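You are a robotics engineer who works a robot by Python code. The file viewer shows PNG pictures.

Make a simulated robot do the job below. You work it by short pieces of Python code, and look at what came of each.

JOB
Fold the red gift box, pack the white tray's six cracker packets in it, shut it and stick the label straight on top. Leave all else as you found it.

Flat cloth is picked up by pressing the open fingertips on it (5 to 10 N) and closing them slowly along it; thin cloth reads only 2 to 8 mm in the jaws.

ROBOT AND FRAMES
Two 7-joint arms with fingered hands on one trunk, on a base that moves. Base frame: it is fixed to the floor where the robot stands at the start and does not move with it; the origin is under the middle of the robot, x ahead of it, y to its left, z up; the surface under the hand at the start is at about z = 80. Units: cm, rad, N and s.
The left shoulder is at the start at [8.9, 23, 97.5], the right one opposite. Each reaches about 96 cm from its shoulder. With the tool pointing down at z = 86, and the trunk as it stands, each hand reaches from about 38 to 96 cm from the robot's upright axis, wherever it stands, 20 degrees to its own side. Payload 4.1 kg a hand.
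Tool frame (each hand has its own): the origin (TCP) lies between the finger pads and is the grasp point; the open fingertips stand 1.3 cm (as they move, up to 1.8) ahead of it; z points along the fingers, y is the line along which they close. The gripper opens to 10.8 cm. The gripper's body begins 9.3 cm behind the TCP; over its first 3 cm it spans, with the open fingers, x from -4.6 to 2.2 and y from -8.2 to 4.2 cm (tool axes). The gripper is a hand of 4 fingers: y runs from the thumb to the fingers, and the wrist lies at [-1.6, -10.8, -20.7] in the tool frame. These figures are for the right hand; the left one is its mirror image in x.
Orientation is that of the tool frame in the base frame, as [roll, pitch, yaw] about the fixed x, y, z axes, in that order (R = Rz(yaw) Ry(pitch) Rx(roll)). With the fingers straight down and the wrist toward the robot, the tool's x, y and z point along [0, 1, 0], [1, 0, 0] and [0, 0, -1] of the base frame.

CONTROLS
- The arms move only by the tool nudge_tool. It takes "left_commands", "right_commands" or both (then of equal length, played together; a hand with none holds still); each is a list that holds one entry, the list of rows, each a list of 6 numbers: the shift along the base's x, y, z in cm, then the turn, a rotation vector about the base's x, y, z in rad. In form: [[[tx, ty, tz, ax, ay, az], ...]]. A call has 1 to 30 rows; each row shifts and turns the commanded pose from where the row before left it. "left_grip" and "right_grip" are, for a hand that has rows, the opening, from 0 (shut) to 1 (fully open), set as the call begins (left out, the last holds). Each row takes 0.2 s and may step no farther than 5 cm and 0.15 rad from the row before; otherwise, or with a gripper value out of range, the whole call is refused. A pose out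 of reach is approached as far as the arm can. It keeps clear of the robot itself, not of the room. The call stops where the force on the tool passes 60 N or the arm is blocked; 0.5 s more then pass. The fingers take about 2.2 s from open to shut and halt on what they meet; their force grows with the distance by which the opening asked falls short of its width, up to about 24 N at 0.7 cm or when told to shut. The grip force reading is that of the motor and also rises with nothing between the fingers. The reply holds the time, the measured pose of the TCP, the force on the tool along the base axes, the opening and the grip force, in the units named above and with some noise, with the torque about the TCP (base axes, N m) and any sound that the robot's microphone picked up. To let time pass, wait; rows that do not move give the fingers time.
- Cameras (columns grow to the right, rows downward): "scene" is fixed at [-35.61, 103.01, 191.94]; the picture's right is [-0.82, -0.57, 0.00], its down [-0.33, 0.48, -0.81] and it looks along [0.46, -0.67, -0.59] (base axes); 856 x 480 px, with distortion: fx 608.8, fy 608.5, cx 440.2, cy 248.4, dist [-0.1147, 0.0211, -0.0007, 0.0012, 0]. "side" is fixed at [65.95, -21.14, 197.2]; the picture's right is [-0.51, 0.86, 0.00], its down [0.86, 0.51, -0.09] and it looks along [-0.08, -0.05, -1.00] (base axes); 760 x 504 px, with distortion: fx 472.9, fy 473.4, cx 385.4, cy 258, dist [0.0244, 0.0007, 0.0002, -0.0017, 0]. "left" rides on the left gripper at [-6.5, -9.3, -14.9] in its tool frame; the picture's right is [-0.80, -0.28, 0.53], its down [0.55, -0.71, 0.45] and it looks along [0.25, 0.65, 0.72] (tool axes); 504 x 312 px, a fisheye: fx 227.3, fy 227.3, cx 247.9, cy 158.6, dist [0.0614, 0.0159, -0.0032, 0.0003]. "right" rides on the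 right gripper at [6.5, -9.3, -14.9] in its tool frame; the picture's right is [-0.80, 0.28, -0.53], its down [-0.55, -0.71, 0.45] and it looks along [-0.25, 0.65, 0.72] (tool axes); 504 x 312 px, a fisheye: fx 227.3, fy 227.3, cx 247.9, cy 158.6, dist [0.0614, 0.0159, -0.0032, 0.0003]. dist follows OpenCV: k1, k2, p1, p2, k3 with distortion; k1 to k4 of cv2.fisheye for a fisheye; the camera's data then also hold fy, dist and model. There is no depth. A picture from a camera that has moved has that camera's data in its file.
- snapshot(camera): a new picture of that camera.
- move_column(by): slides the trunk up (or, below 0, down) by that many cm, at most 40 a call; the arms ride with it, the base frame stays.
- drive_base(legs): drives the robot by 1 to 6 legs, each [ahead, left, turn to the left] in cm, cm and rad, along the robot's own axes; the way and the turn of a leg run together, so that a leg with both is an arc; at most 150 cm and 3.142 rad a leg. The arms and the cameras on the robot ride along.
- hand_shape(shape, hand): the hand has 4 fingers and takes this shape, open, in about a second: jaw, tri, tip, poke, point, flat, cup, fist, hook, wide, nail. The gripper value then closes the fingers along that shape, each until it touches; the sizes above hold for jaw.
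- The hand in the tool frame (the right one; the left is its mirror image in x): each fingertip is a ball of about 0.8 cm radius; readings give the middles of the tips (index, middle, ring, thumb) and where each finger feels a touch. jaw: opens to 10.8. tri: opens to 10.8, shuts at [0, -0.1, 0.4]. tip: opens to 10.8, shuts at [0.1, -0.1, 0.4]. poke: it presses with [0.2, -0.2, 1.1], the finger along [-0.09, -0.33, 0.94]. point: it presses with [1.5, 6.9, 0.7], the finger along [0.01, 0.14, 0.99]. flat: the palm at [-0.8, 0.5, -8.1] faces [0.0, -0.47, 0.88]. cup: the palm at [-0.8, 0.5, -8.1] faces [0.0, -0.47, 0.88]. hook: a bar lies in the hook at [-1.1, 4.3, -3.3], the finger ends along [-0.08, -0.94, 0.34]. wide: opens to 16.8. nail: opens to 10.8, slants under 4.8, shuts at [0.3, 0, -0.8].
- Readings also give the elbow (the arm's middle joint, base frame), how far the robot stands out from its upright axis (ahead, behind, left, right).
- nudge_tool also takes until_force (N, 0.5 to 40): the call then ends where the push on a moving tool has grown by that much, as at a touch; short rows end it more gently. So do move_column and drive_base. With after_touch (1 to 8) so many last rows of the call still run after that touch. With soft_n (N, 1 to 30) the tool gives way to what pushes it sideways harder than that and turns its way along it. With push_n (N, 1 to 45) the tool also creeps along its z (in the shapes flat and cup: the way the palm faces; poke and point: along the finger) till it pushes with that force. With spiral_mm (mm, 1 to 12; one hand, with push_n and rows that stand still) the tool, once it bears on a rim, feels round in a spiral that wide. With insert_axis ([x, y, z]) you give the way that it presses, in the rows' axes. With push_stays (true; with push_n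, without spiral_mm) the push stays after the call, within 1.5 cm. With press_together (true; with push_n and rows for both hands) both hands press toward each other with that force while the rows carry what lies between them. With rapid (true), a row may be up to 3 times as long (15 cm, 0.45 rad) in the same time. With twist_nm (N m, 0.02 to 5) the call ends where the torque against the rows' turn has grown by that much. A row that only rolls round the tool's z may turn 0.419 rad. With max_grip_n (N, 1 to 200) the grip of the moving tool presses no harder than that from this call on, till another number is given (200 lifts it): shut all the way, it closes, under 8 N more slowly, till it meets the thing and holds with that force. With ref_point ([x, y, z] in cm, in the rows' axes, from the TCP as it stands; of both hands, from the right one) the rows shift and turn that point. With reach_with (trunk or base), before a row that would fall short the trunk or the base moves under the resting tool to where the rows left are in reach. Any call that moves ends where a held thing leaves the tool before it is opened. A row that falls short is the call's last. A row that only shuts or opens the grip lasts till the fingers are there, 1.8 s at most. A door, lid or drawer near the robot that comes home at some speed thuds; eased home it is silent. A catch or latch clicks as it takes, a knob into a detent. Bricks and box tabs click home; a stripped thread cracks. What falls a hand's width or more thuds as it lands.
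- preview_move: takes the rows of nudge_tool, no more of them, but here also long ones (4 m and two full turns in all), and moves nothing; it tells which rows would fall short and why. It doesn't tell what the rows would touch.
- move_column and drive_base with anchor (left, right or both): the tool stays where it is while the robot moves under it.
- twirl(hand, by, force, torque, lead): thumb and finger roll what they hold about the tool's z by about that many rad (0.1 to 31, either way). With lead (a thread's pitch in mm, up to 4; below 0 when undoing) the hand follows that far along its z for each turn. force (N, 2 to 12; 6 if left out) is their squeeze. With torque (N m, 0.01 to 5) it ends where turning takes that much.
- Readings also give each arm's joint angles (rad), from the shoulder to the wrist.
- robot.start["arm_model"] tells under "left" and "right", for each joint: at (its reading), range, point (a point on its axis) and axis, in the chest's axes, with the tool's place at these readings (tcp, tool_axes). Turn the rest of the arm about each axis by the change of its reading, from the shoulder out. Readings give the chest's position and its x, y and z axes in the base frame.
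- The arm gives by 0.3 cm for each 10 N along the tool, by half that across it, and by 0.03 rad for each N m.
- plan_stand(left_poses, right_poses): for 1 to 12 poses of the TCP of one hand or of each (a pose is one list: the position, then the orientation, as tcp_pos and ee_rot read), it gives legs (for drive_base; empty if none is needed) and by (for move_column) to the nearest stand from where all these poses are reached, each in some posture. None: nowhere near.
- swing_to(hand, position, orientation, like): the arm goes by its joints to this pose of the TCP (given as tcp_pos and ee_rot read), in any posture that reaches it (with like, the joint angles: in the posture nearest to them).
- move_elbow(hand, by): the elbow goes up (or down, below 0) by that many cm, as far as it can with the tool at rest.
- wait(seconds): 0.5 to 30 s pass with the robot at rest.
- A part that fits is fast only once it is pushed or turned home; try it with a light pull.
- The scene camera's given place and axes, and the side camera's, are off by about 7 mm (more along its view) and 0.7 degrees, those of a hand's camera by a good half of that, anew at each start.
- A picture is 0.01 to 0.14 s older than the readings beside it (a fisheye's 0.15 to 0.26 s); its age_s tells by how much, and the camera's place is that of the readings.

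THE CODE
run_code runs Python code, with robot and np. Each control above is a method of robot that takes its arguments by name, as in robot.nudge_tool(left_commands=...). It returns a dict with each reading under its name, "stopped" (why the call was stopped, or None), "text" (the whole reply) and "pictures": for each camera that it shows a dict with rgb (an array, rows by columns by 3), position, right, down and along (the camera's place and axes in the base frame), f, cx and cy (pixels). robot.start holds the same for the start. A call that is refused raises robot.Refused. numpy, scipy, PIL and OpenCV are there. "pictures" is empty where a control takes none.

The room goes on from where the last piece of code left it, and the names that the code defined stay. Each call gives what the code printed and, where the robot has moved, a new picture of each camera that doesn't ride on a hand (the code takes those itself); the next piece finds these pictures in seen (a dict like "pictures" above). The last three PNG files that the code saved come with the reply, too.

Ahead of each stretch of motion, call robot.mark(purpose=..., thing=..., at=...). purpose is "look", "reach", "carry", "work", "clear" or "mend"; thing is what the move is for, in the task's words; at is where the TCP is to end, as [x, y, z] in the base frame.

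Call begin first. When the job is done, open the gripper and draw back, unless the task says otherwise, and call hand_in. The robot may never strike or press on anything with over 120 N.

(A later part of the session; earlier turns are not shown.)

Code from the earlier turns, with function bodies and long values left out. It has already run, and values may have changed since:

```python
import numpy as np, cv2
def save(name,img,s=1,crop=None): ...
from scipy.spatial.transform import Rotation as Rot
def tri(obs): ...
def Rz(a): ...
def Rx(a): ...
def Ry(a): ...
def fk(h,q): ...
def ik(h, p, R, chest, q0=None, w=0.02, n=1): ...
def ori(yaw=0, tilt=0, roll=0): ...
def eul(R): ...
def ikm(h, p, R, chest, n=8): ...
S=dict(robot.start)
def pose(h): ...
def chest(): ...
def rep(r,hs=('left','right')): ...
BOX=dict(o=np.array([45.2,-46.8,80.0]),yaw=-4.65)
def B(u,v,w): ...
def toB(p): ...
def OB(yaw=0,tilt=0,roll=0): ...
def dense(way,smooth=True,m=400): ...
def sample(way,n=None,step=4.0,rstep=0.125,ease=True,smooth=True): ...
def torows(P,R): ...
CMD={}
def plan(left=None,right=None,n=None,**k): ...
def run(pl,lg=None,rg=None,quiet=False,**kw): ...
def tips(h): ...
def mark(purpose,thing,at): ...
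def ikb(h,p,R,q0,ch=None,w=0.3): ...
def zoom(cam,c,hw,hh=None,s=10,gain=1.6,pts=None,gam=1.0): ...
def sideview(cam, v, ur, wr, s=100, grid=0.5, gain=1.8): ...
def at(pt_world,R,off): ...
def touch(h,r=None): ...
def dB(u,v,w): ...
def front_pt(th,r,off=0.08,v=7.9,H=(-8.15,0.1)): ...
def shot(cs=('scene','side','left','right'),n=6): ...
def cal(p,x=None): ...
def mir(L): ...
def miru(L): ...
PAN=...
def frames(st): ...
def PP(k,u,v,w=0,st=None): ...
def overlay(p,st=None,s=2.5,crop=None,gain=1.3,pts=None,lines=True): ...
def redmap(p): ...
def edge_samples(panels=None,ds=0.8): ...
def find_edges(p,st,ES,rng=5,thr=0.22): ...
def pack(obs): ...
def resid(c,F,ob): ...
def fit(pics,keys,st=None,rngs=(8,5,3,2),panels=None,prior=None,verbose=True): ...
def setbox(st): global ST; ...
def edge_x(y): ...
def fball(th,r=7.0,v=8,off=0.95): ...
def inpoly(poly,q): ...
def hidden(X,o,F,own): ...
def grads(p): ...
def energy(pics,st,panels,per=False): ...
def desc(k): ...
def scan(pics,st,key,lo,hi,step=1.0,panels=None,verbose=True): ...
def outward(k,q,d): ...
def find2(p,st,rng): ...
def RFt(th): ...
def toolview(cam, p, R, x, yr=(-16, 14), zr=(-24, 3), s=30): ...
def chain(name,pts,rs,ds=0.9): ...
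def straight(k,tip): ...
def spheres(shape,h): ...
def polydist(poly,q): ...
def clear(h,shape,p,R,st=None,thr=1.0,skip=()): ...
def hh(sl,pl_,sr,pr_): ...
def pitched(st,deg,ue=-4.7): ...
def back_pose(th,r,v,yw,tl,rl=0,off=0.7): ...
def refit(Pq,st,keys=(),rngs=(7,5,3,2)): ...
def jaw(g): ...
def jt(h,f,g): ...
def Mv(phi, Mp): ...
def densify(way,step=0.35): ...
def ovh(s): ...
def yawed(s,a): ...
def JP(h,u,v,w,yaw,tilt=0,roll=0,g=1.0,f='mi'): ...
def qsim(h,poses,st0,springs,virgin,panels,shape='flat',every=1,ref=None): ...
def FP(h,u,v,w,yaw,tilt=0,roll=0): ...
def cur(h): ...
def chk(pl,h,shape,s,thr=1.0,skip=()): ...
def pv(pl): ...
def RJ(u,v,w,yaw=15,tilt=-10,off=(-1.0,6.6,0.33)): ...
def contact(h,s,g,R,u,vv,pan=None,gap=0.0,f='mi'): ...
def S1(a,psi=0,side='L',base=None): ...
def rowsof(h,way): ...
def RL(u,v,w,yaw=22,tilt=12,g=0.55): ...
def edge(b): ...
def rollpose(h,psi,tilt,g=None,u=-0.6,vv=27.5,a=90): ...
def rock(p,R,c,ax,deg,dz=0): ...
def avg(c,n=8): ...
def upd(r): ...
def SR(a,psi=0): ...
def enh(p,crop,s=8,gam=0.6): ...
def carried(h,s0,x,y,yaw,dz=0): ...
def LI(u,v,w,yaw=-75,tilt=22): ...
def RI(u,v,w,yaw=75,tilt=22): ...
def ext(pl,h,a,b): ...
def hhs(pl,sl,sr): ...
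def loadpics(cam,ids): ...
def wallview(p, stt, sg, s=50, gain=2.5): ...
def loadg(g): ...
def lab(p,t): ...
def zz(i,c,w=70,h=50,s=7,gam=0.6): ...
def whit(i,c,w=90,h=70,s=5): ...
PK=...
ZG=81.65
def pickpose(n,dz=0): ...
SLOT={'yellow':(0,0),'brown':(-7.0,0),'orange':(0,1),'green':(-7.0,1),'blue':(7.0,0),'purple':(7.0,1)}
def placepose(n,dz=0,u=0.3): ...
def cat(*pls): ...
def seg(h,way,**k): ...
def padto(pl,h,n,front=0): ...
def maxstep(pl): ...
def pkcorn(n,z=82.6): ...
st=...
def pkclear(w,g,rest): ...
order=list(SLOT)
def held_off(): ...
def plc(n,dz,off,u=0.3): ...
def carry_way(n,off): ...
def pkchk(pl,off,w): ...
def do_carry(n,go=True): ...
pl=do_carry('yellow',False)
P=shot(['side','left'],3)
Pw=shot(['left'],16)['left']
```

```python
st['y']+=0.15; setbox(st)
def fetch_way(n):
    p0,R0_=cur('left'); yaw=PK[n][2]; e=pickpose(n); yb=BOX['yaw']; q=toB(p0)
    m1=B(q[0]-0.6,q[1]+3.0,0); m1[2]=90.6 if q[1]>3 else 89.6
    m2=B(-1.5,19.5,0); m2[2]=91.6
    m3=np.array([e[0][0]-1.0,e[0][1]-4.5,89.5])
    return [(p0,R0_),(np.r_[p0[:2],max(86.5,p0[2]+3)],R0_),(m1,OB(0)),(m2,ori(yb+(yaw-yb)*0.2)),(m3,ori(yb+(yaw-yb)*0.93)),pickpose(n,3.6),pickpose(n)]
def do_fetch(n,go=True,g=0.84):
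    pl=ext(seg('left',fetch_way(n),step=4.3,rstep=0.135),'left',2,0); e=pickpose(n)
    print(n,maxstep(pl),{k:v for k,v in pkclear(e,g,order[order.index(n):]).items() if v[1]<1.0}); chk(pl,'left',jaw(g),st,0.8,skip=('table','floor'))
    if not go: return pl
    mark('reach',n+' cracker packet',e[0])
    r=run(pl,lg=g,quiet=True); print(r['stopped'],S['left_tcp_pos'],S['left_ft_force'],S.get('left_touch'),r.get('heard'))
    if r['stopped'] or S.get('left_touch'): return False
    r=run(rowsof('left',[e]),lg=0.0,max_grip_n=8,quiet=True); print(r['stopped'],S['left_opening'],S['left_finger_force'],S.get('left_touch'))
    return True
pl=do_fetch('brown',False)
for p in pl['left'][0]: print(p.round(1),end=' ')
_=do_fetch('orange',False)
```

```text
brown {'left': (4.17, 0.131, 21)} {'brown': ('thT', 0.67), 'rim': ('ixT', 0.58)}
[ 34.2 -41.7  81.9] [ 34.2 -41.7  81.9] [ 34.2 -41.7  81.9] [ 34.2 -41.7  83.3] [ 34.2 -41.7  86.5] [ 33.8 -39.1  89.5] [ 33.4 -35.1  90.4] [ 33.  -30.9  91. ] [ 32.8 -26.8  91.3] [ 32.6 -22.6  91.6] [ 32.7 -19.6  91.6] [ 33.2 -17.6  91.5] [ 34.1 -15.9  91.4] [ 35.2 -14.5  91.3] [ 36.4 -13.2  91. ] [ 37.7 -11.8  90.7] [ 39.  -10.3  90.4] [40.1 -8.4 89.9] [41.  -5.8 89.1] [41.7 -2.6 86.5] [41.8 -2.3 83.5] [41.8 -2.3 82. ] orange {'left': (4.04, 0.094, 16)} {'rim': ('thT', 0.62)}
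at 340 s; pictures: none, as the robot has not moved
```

```python
def fetch_way(n):
    p0,R0_=cur('left'); yaw=PK[n][2]; e=pickpose(n); yb=BOX['yaw']; q=toB(p0)
    m1=B(q[0]-0.6,q[1]+3.0,0); m1[2]=90.8 if q[1]>3 else 89.8
    m2=B(-1.5,19.5,0); m2[2]=91.6
    m3=np.array([e[0][0]-1.0,e[0][1]-4.5,89.5]); f=(m2[1]-m1[1])/(m3[1]-m1[1])
    return [(p0,R0_),(np.r_[p0[:2],max(86.5,p0[2]+3)],R0_),(m1,ori(yb+(yaw-yb)*0.08)),(m2,ori(yb+(yaw-yb)*(0.08+0.82*f))),(m3,ori(yb+(yaw-yb)*0.9)),pickpose(n,3.6),pickpose(n)]
def carry_way(n,off):
    p0,R0_=cur('left'); yaw=PK[n][2]; e=plc(n,0,off); v,l=SLOT[n]; yb=BOX['yaw']
    top=92.6
    mid1=np.array([p0[0]-1.5,p0[1]-4.5,top-2.0]); mid2=B(-1.8,19.5,0); mid2[2]=top; mid3=B(-0.3,v+3.0,0); mid3[2]=top-0.8 if v>3 else top-1.8
    f=(mid2[1]-mid1[1])/(mid3[1]-mid1[1])
    return [(p0,R0_),(p0+[0,0,3.5],R0_),(mid1,ori(yaw+(yb-yaw)*0.12)),(mid2,ori(yaw+(yb-yaw)*(0.12+0.8*f))),(mid3,ori(yaw+(yb-yaw)*0.92)),(np.r_[e[0][:2],max(87.6,e[0][2]+3.2)],OB(0)),plc(n,0.6,off)]
pl=do_fetch('brown',False)
if pv(pl): ok=do_fetch('brown')
if ok: pl=do_carry('brown',False)
```

```text
brown {'left': (4.14, 0.13, 18)} {'brown': ('thT', 0.67), 'rim': ('ixT', 0.58)}
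18 rows: every row is in reach
left fingertips at the last pose, as now bent (base frame): [[43.0, 0.6, 81.6], [41.1, 0.7, 81.6], [39.3, 0.8, 82.0], [41.1, -6.0, 81.7]]
brown {'left': (4.14, 0.13, 18)} {'brown': ('thT', 0.67), 'rim': ('ixT', 0.58)}
None [41.88, -2.27, 81.92] [0.0, -0.7, 0.0] None None
None 7.73 6.6 [[-0.87, 3.16, 0.35], None, None, [0.61, -4.42, 0.11]]
brown off [ 0.8  -0.63  0.35] {'left': (4.09, 0.128, 17)} (2.6, 'sL', 10)
at 347 s; pictures: scene, side
```

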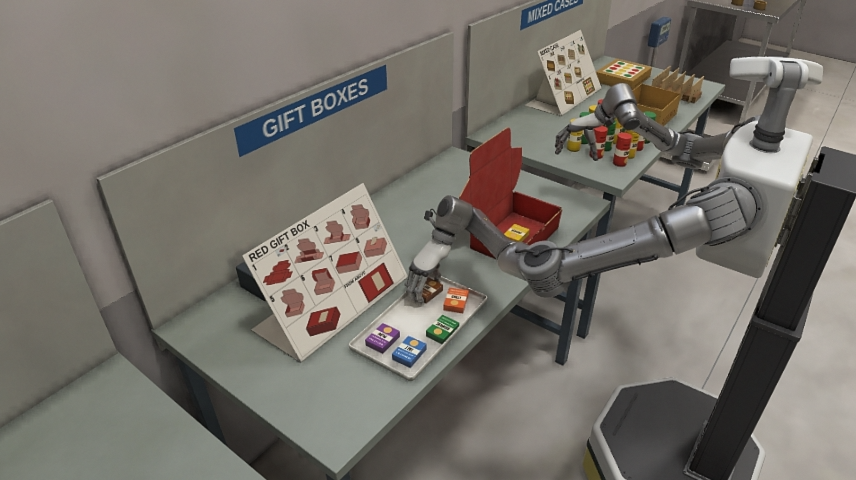

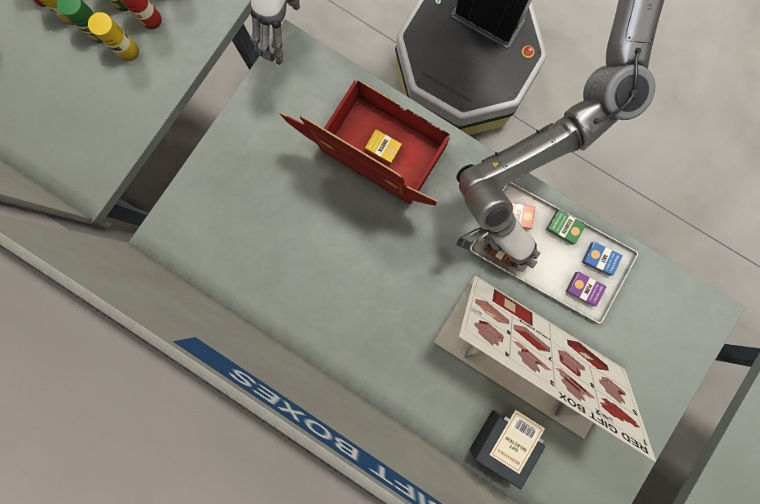

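```python
print(S['left_fingertips'],S['left_touch'])
P=shot(['left'],4); save('c.png',overlay(P['left'],st,2,pts=pkcorn('brown'),gain=1.0,lines=False))
t=robot.preview_move(left_commands=[[[0,0,0,0,0,0]]]); print(t['text'])
```

```text
[[-0.94, 3.82, 0.38], [1.05, 4.01, 0.36], [2.7, 3.97, 0.0], [0.6, -5.19, 0.35]] [[-0.87, 3.16, 0.35], None, None, [0.61, -4.42, 0.11]]
every row is in reach
left fingertips at the last pose, as now bent (base frame): [[43.1, 1.5, 81.6], [41.2, 1.8, 81.6], [39.5, 2.0, 82.0], [40.8, -7.4, 81.7]]
at 347 s; pictures: scene, side, c.png
```

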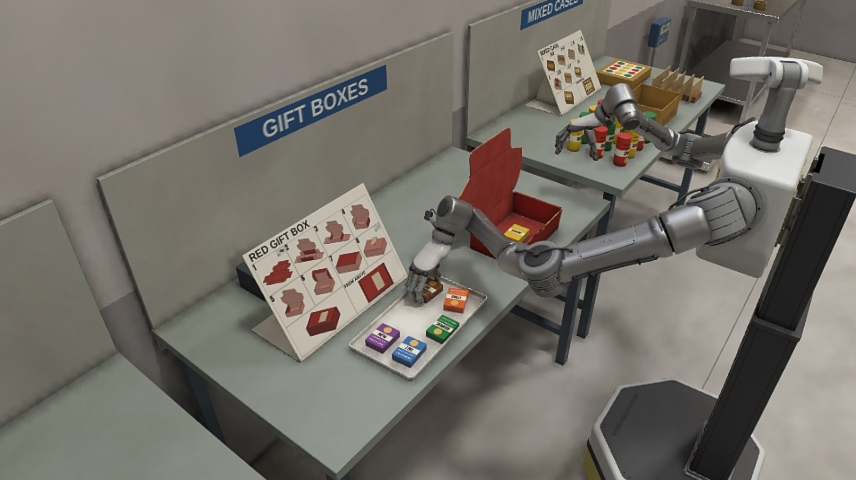

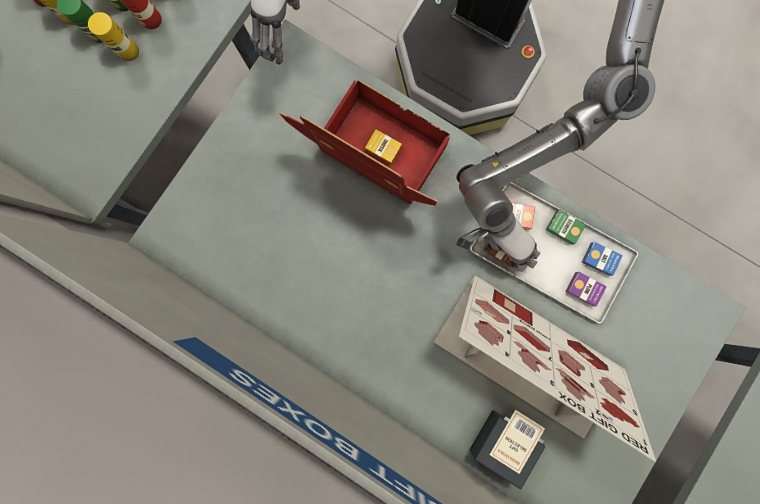

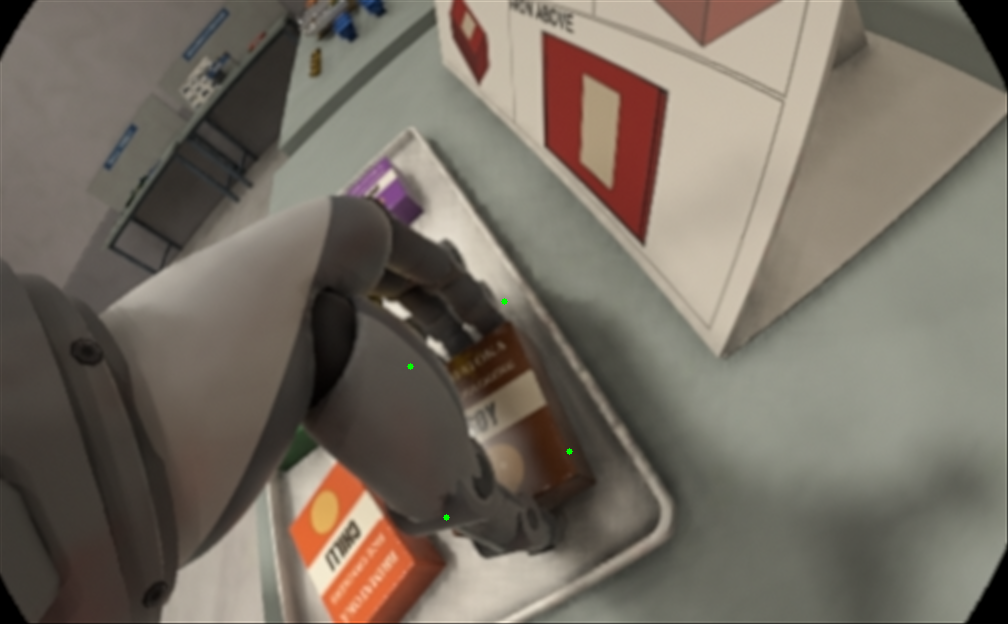

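```python
def do_carry(n,go=True,wait=0):
    off=held_off(); way=carry_way(n,off); pl=ext(seg('left',way,step=4.3,rstep=0.135),'left',wait,0)
    print(n,'off',off.round(2),maxstep(pl),pkchk(pl,off,PK[n][3])); chk(pl,'left',jaw(0.52 if PK[n][3]<6 else 0.7),st,1.0,skip=('table','floor'))
    if not go: return pl
    e=plc(n,0,off); mark('carry',n+' cracker packet into the red gift box',e[0])
    r=run(pl,quiet=True); print(r['stopped'],S['left_tcp_pos'],S['left_ft_force'],S['left_opening'],S.get('left_touch'),r.get('heard'))
    if r['stopped']: return False
    r=run(rowsof('left',[plc(n,dz,off) for dz in (0.2,-0.05,-0.3,-0.5)]),until_force=2.5,quiet=True); print(r['stopped'],S['left_tcp_pos'],S['left_ft_force'],S['left_opening'],r.get('heard'))
    return True
ok=do_carry('brown',wait=1)
P=shot(['left'],3); save('c.png',overlay(P['left'],st,2,gain=1.1))
```

```text
brown off [ 0.8  -0.63  0.35] {'left': (4.09, 0.128, 18)} (2.6, 'sL', 11)
None [34.33, -48.43, 82.63] [-0.8, 0.2, -0.4] 7.28 [[-0.96, 3.09, 0.43], [1.02, 3.04, 0.4], [2.73, 3.12, -0.04], [0.6, -4.46, 0.22]] None
stopped in row 4 (left hand): the force on the tool changed by as much as was asked; the commanded pose now lies on the row's line, as far along as the tool got [34.55, -48.55, 81.94] [0.9, 0.3, 0.5] 7.36 None
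at 354 s; pictures: scene, side, c.png
```

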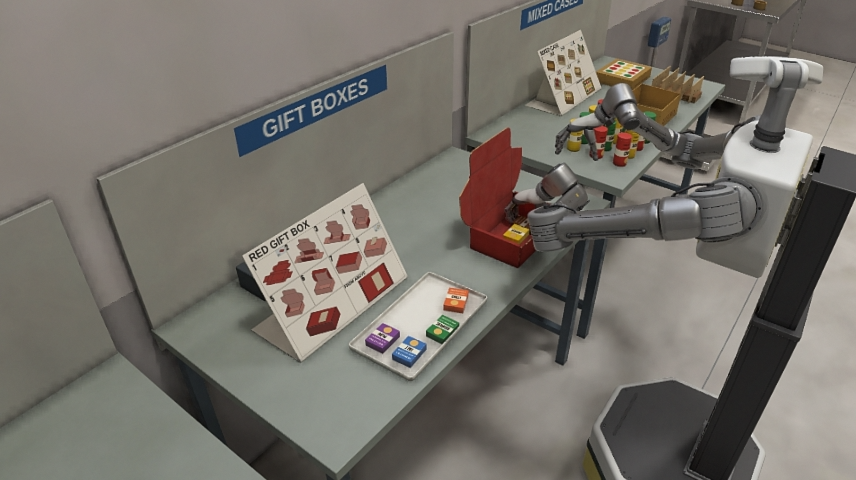

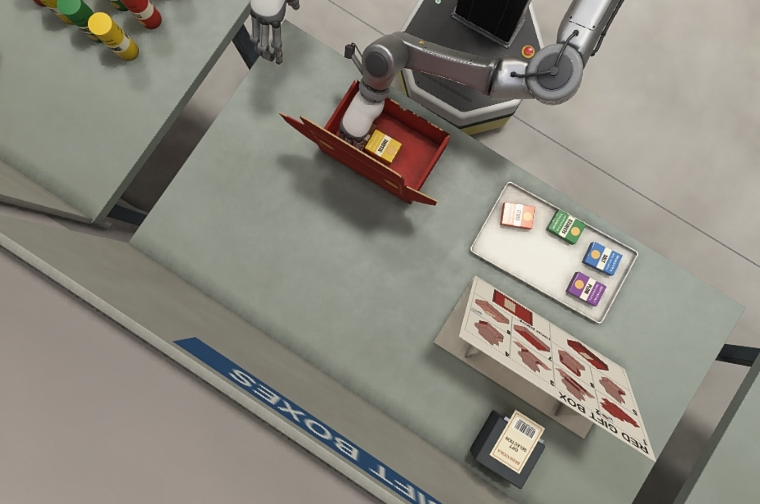

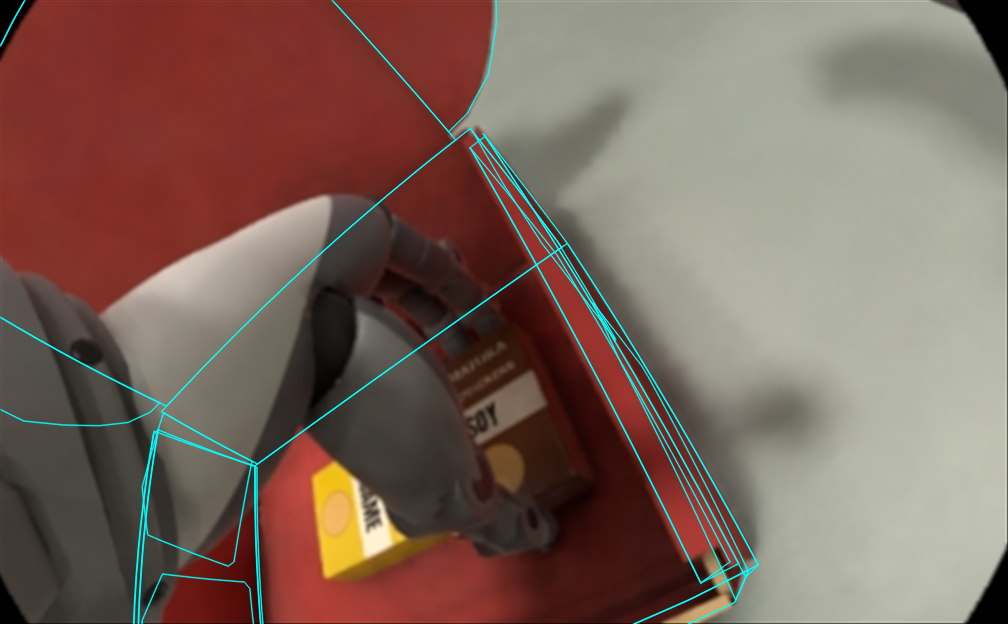

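```python
def do_fetch(n,go=True,g=0.84,shift=0.5):
    p0,R0_=cur('left'); way=fetch_way(n); d=-shift*R0_[:,1]
    way[0]=(way[0][0]+d,way[0][1]); way[1]=(way[1][0]+d,way[1][1])
    a={'left':(np.array([p0,p0,p0+d]),Rot.from_matrix(np.array([R0_]*3)))}
    pl=cat(a,seg('left',way,step=4.3,rstep=0.135)); e=pickpose(n)
    print(n,maxstep(pl),{k:v for k,v in pkclear(e,g,order[order.index(n):]).items() if v[1]<1.0}); chk(pl,'left',jaw(g),st,0.8,skip=('table','floor'))
    if not go: return pl
    mark('reach',n+' cracker packet',e[0])
    r=run(pl,lg=g,quiet=True); print(r['stopped'],S['left_tcp_pos'],S['left_ft_force'],S.get('left_touch'),r.get('heard'))
    if r['stopped'] or S.get('left_touch'): return False
    r=run(rowsof('left',[e]),lg=0.0,max_grip_n=8,quiet=True); print(r['stopped'],S['left_opening'],S['left_finger_force'],S.get('left_touch'))
    return True
def gripped():
    t=S.get('left_touch'); return bool(t) and isinstance(t[3],(list,tuple)) and any(isinstance(x,(list,tuple)) for x in t[:3])
ok=do_fetch('orange',g=0.82,shift=0.6)
if ok and gripped(): ok=do_carry('orange',wait=1)
P=shot(['left'],3); save('c.png',overlay(P['left'],st,2,gain=1.1))
```

```text
orange {'left': (3.95, 0.039, 18)} {'rim': ('thT', 0.72)}
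None [32.05, -4.46, 82.07] [0.6, -0.5, 0.2] None None
None 5.1 7.9 [[-0.81, 2.33, 0.33], None, [2.72, 2.28, 0.16], [0.43, -3.21, 0.28]]
orange off [ 0.8  -0.45  0.35] {'left': (3.93, 0.047, 15)} (2.0, 'sL', 11)
None [34.15, -41.33, 84.81] [0.2, -0.9, 0.0] 4.89 [[-0.91, 2.37, 0.42], [0.9, 2.37, 0.48], [2.82, 2.41, 0.17], [0.42, -3.11, 0.33]] None
stopped in row 4 (left hand): the force on the tool changed by as much as was asked; the commanded pose now lies on the row's line, as far along as the tool got [34.31, -41.2, 84.2] [-0.4, 0.3, 0.4] 4.89 None
at 367 s; pictures: scene, side, c.png
```

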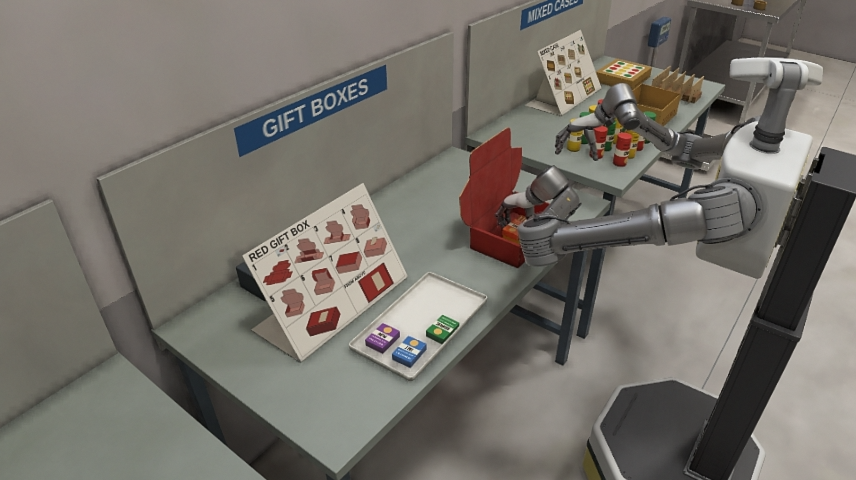

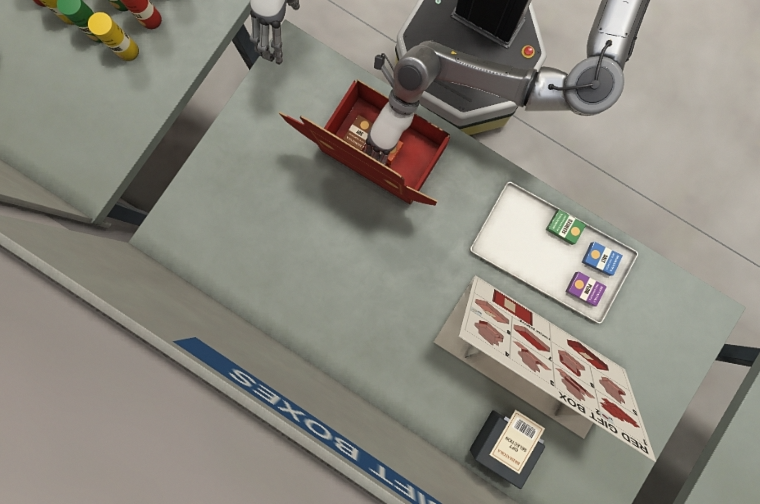

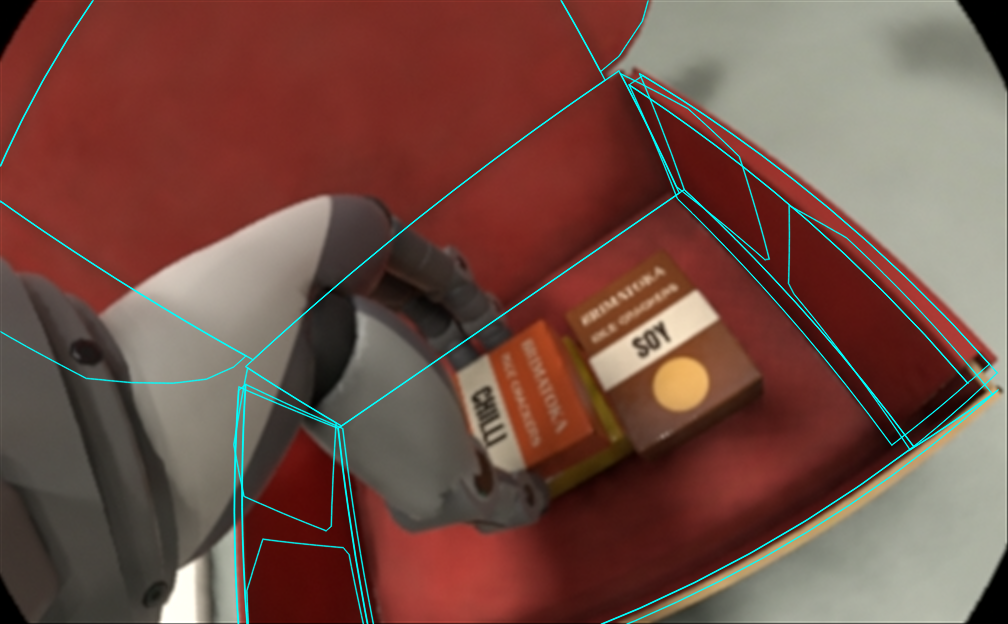

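```python
SLOT['blue']=(7.35,0); SLOT['purple']=(7.35,1); SLOT['green']=(-7.1,1)
ok=do_fetch('green',g=0.84,shift=0.0)
if ok and gripped(): ok=do_carry('green',wait=1)
P=shot(['left'],3); save('c.png',overlay(P['left'],st,2,gain=1.1))
```

```text
green {'left': (3.96, 0.124, 19)} {'green': ('thT', 0.67), 'blue': ('mi2', 0.72), 'rim': ('riT', 0.29)}
None [29.15, 7.87, 81.61] [-0.3, 0.1, 1.7] [None, [1.27, 5.37, 1.3], None, None] None
at 372 s; pictures: scene, side, c.png
```

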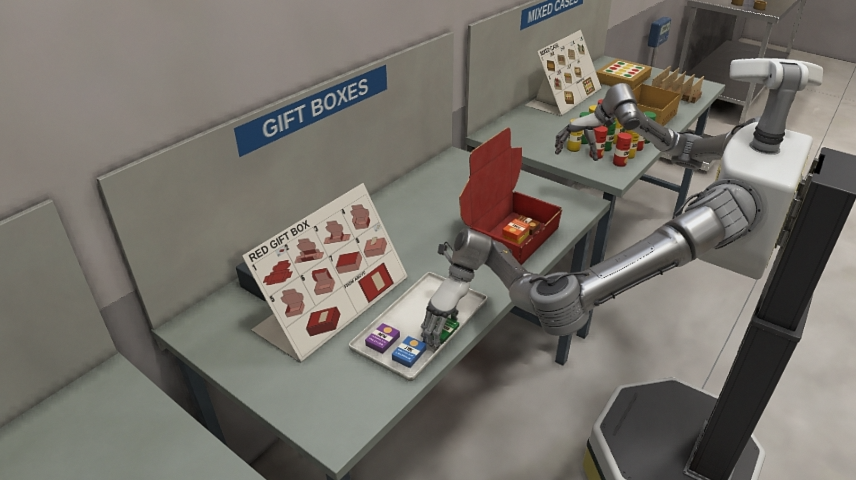

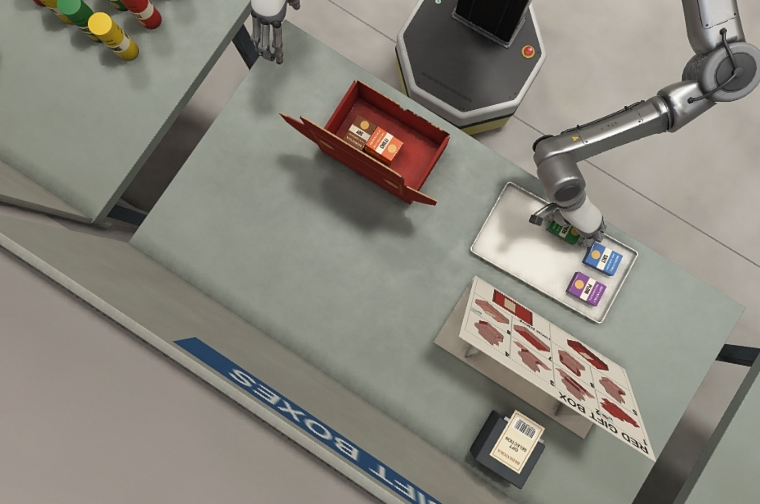

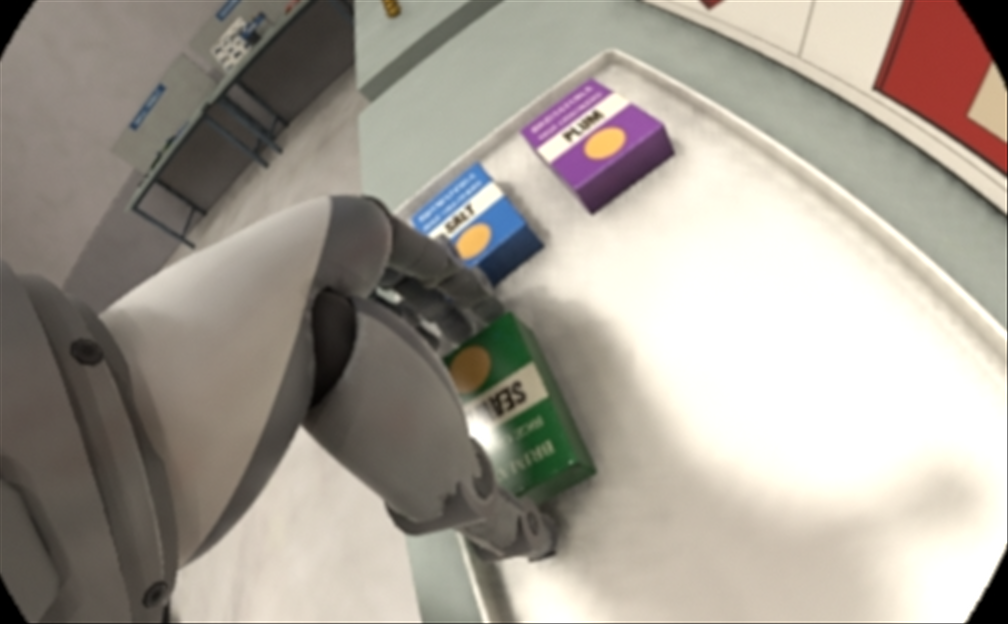

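```python
print(S['left_joint angles'],S['chest position'],S['left_ee_rot'])
p,R=cur('left'); print(p)
r=run(rowsof('left',[(p+[0,0,0.3],R)]),quiet=True); print(S['left_tcp_pos'],S.get('left_touch'))
p,R=cur('left')
if not S.get('left_touch'):
    r=run(rowsof('left',[(p,R)]),lg=0.0,max_grip_n=8,quiet=True); print(r['stopped'],S['left_tcp_pos'],S['left_opening'],S['left_finger_force'],S.get('left_touch'))
```

```text
[0.731, 1.077, -1.04, 1.665, 0.735, -1.74, 2.299] [-32.14, -41.82, 121.18] [3.138, 0.001, 3.127]
[29.27990131  7.75743415 82.        ]
[29.28, 7.66, 82.02] None
None [29.27, 7.67, 82.01] 7.29 4.9 [None, [0.96, 3.37, 0.48], None, [0.63, -4.1, 0.24]]
at 375 s; pictures: scene, side
```

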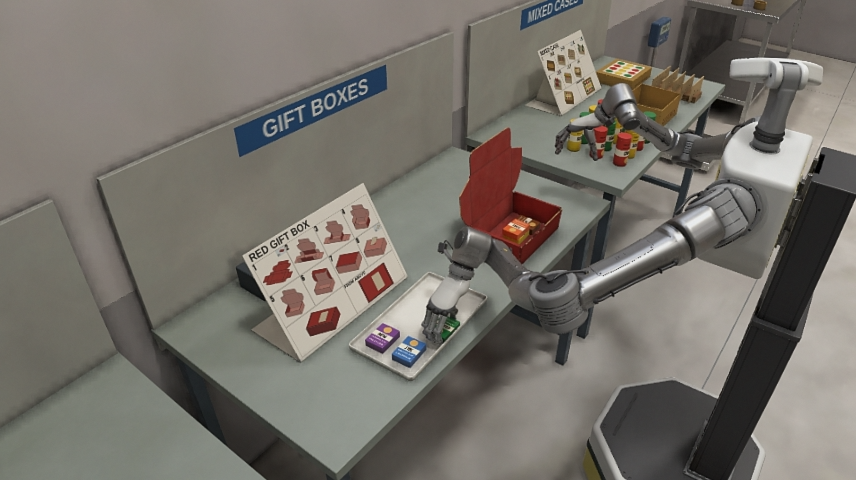

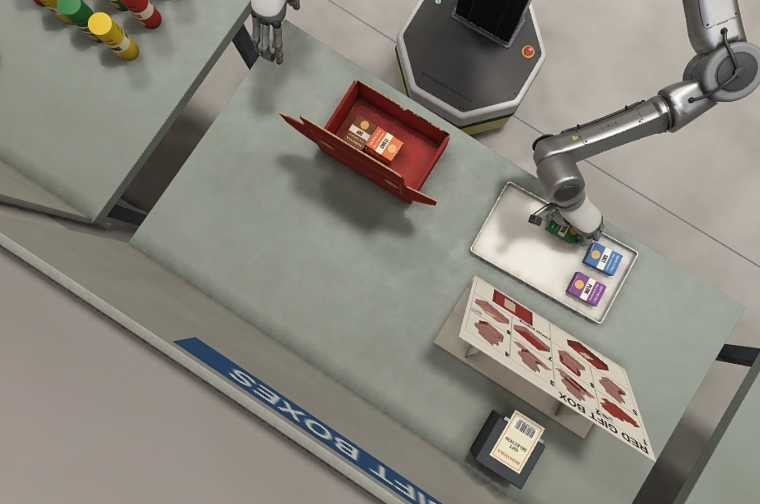

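```python
CMD.pop('left',None)
ok=do_carry('green',wait=2)
P=shot(['left'],3); save('c.png',overlay(P['left'],st,2,gain=1.1))
```

```text
green off [ 0.8  -0.36  0.35] {'left': (4.17, 0.123, 20)} (2.6, 'oL', 14)
None [34.08, -48.48, 85.35] [0.0, 0.2, -0.8] 6.97 [[-0.8, 3.47, 0.51], [1.0, 3.5, 0.38], [2.68, 3.5, 0.04], [0.54, -4.01, 0.26]] None
None [34.07, -48.54, 84.03] [0.9, -0.6, 2.1] 6.97 None
at 381 s; pictures: scene, side, c.png
```

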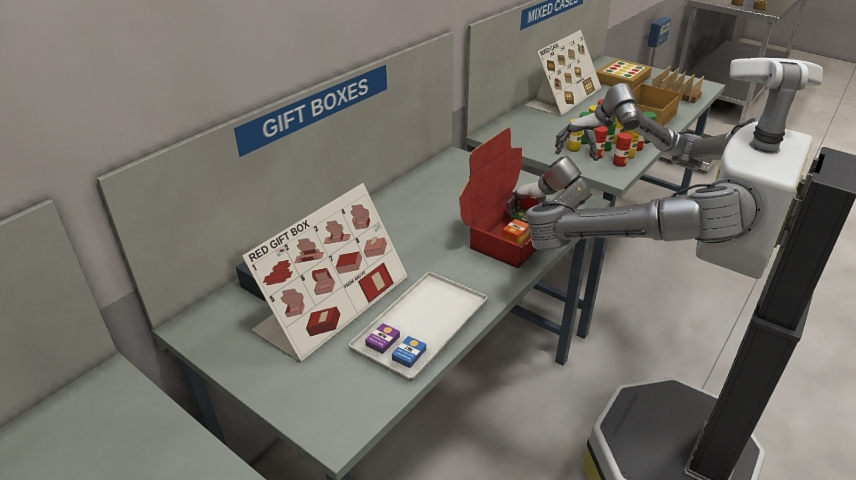

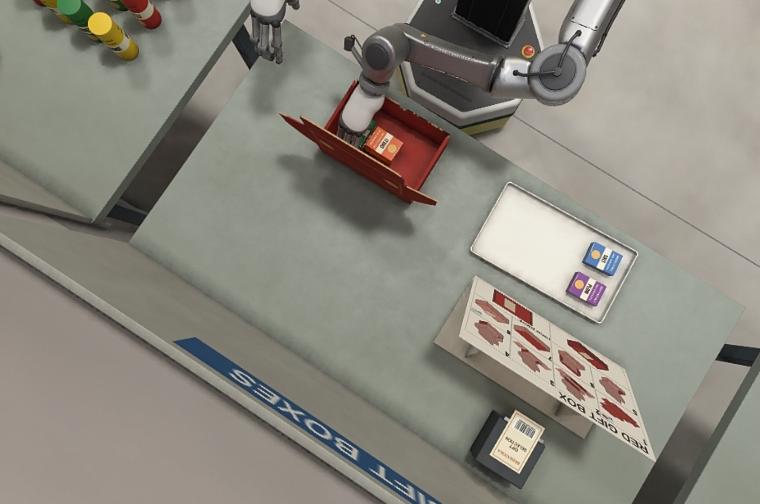

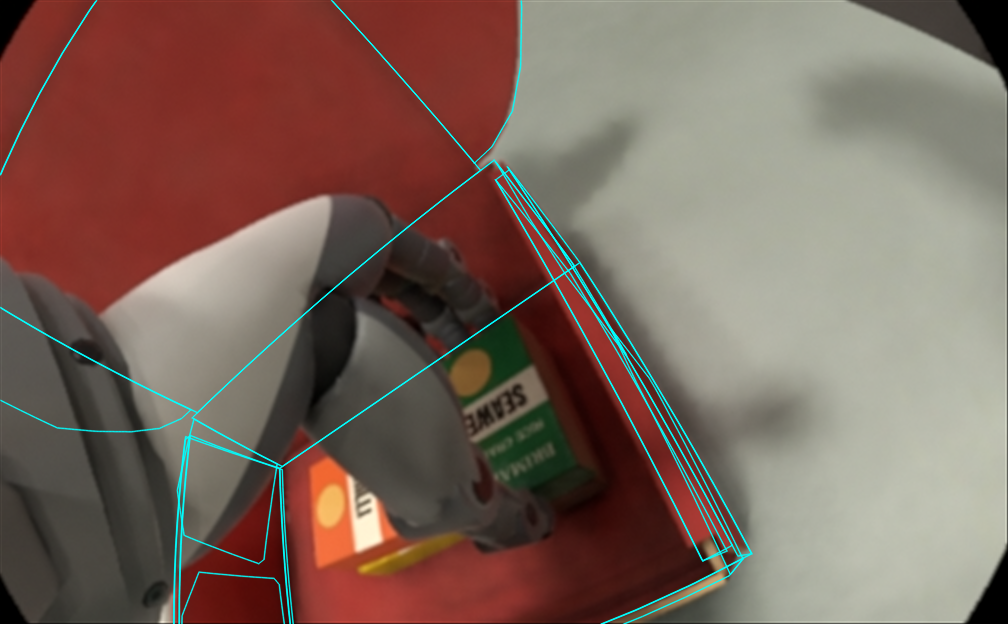

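```python
_pp=pickpose
def pickpose(n,dz=0): return _pp(n,dz+0.15)
def do_fetch(n,go=True,g=0.84,shift=0.5):
    p0,R0_=cur('left'); way=fetch_way(n); d=-shift*R0_[:,1]
    way[0]=(way[0][0]+d,way[0][1]); way[1]=(way[1][0]+d,way[1][1])
    a={'left':(np.array([p0,p0,p0+d]),Rot.from_matrix(np.array([R0_]*3)))}
    pl=cat(a,seg('left',way,step=4.3,rstep=0.135)); e=pickpose(n)
    print(n,maxstep(pl),{k:v for k,v in pkclear(e,g,order[order.index(n):]).items() if v[1]<1.0}); chk(pl,'left',jaw(g),st,0.8,skip=('table','floor'))
    if not go: return pl
    mark('reach',n+' cracker packet',e[0])
    r=run(pl,lg=g,quiet=True); print(r['stopped'],S['left_tcp_pos'],S['left_ft_force'],S.get('left_touch'),r.get('heard'))
    if r['stopped'] or S.get('left_touch'): return False
    r=run(rowsof('left',[e]),lg=0.0,max_grip_n=8,quiet=True); print(r['stopped'],S['left_tcp_pos'],S['left_opening'],S['left_finger_force'],S.get('left_touch'))
    return True
pl=do_fetch('blue',False,g=0.84,shift=0.3)
if pv(pl):
    ok=do_fetch('blue',g=0.84,shift=0.3)
    if ok and gripped(): ok=do_carry('blue',wait=2)
P=shot(['left'],3); save('c.png',overlay(P['left'],st,2,gain=1.1))
```

```text
blue {'left': (4.05, 0.115, 23)} {'blue': ('thT', 0.67), 'rim': ('ixT', 0.55)}
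23 rows: every row is in reach
left fingertips at the last pose, as now bent (base frame): [[32.2, 23.0, 81.9], [30.4, 23.0, 82.0], [28.7, 22.9, 82.4], [31.5, 14.4, 82.0]]
blue {'left': (4.05, 0.115, 23)} {'blue': ('thT', 0.67), 'rim': ('ixT', 0.55)}
None [31.58, 19.01, 82.29] [1.0, 0.2, 0.3] None None
None [31.59, 19.0, 82.3] 7.85 5.7 [[-0.89, 3.58, 0.47], None, None, [0.46, -3.84, 0.26]]
blue off [ 0.8  -0.13  0.35] {'left': (4.18, 0.131, 20)} (1.0, 'sL', 17)
None [34.03, -34.25, 82.74] [0.3, 0.5, 0.5] 7.38 [[-0.75, 3.72, 0.54], [0.98, 3.75, 0.43], [2.85, 3.56, 0.02], [0.5, -3.79, 0.31]] None
stopped in row 4 (left hand): the force on the tool changed by as much as was asked; the commanded pose now lies on the row's line, as far along as the tool got [34.33, -34.22, 82.32] [0.4, -0.4, -0.1] 7.26 None
at 396 s; pictures: scene, side, c.png
```

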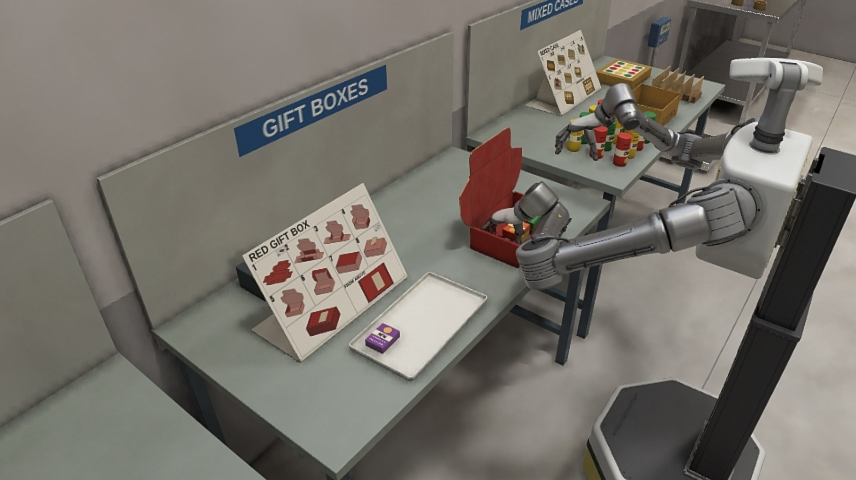

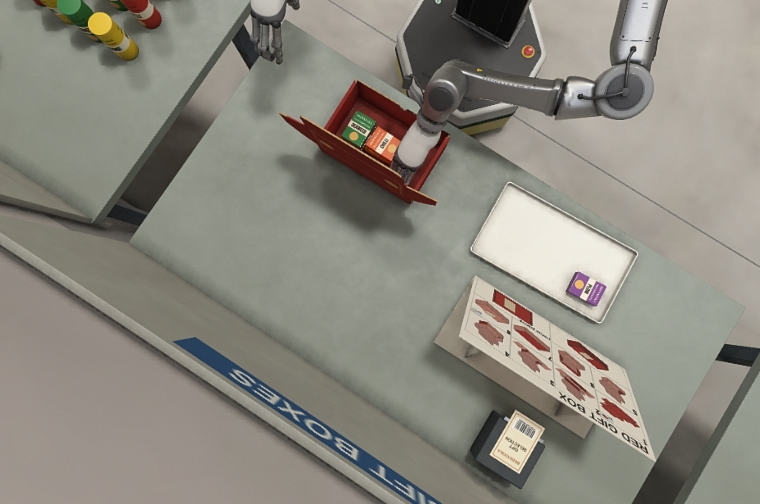

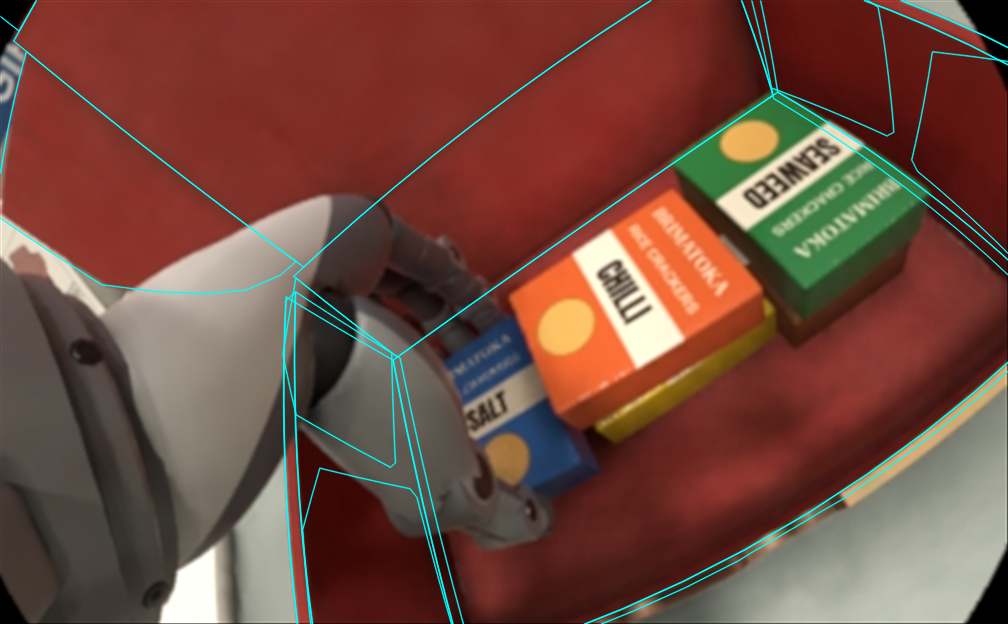

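```python
pl=do_fetch('purple',False,g=0.84,shift=0.1)
if pv(pl):
    ok=do_fetch('purple',g=0.84,shift=0.1)
    if ok and gripped(): ok=do_carry('purple',wait=2)
P=shot(['left'],3); save('c.png',overlay(P['left'],st,2,gain=1.1))
```

```text
purple {'left': (4.11, 0.124, 20)} {'purple': ('thT', 0.67), 'rim': ('ixT', 0.52)}
20 rows: every row is in reach
left fingertips at the last pose, as now bent (base frame): [[40.7, 23.3, 81.6], [38.8, 23.3, 81.6], [37.0, 23.4, 82.0], [39.6, 14.6, 81.7]]
purple {'left': (4.11, 0.124, 20)} {'purple': ('thT', 0.67), 'rim': ('ixT', 0.52)}
None [40.02, 19.02, 82.06] [0.0, -0.1, 0.9] None None
None [40.01, 19.05, 82.06] 7.18 8.2 [[-0.85, 3.58, 0.35], [0.95, 3.63, 0.45], [2.69, 3.63, 0.05], [0.51, -3.91, 0.26]]
purple off [ 0.8  -0.15  0.35] {'left': (4.05, 0.126, 20)} (1.7, 'iL', 18)
None [34.32, -34.28, 84.83] [0.1, -0.4, -1.1] 7.14 [[-0.85, 3.59, 0.36], [0.99, 3.57, 0.43], [2.71, 3.61, 0.0], [0.44, -3.91, 0.29]] None
stopped in row 4 (left hand): the force on the tool changed by as much as was asked; the commanded pose now lies on the row's line, as far along as the tool got [34.18, -34.15, 84.17] [-0.5, 0.6, 0.9] 7.15 None
at 410 s; pictures: scene, side, c.png
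```

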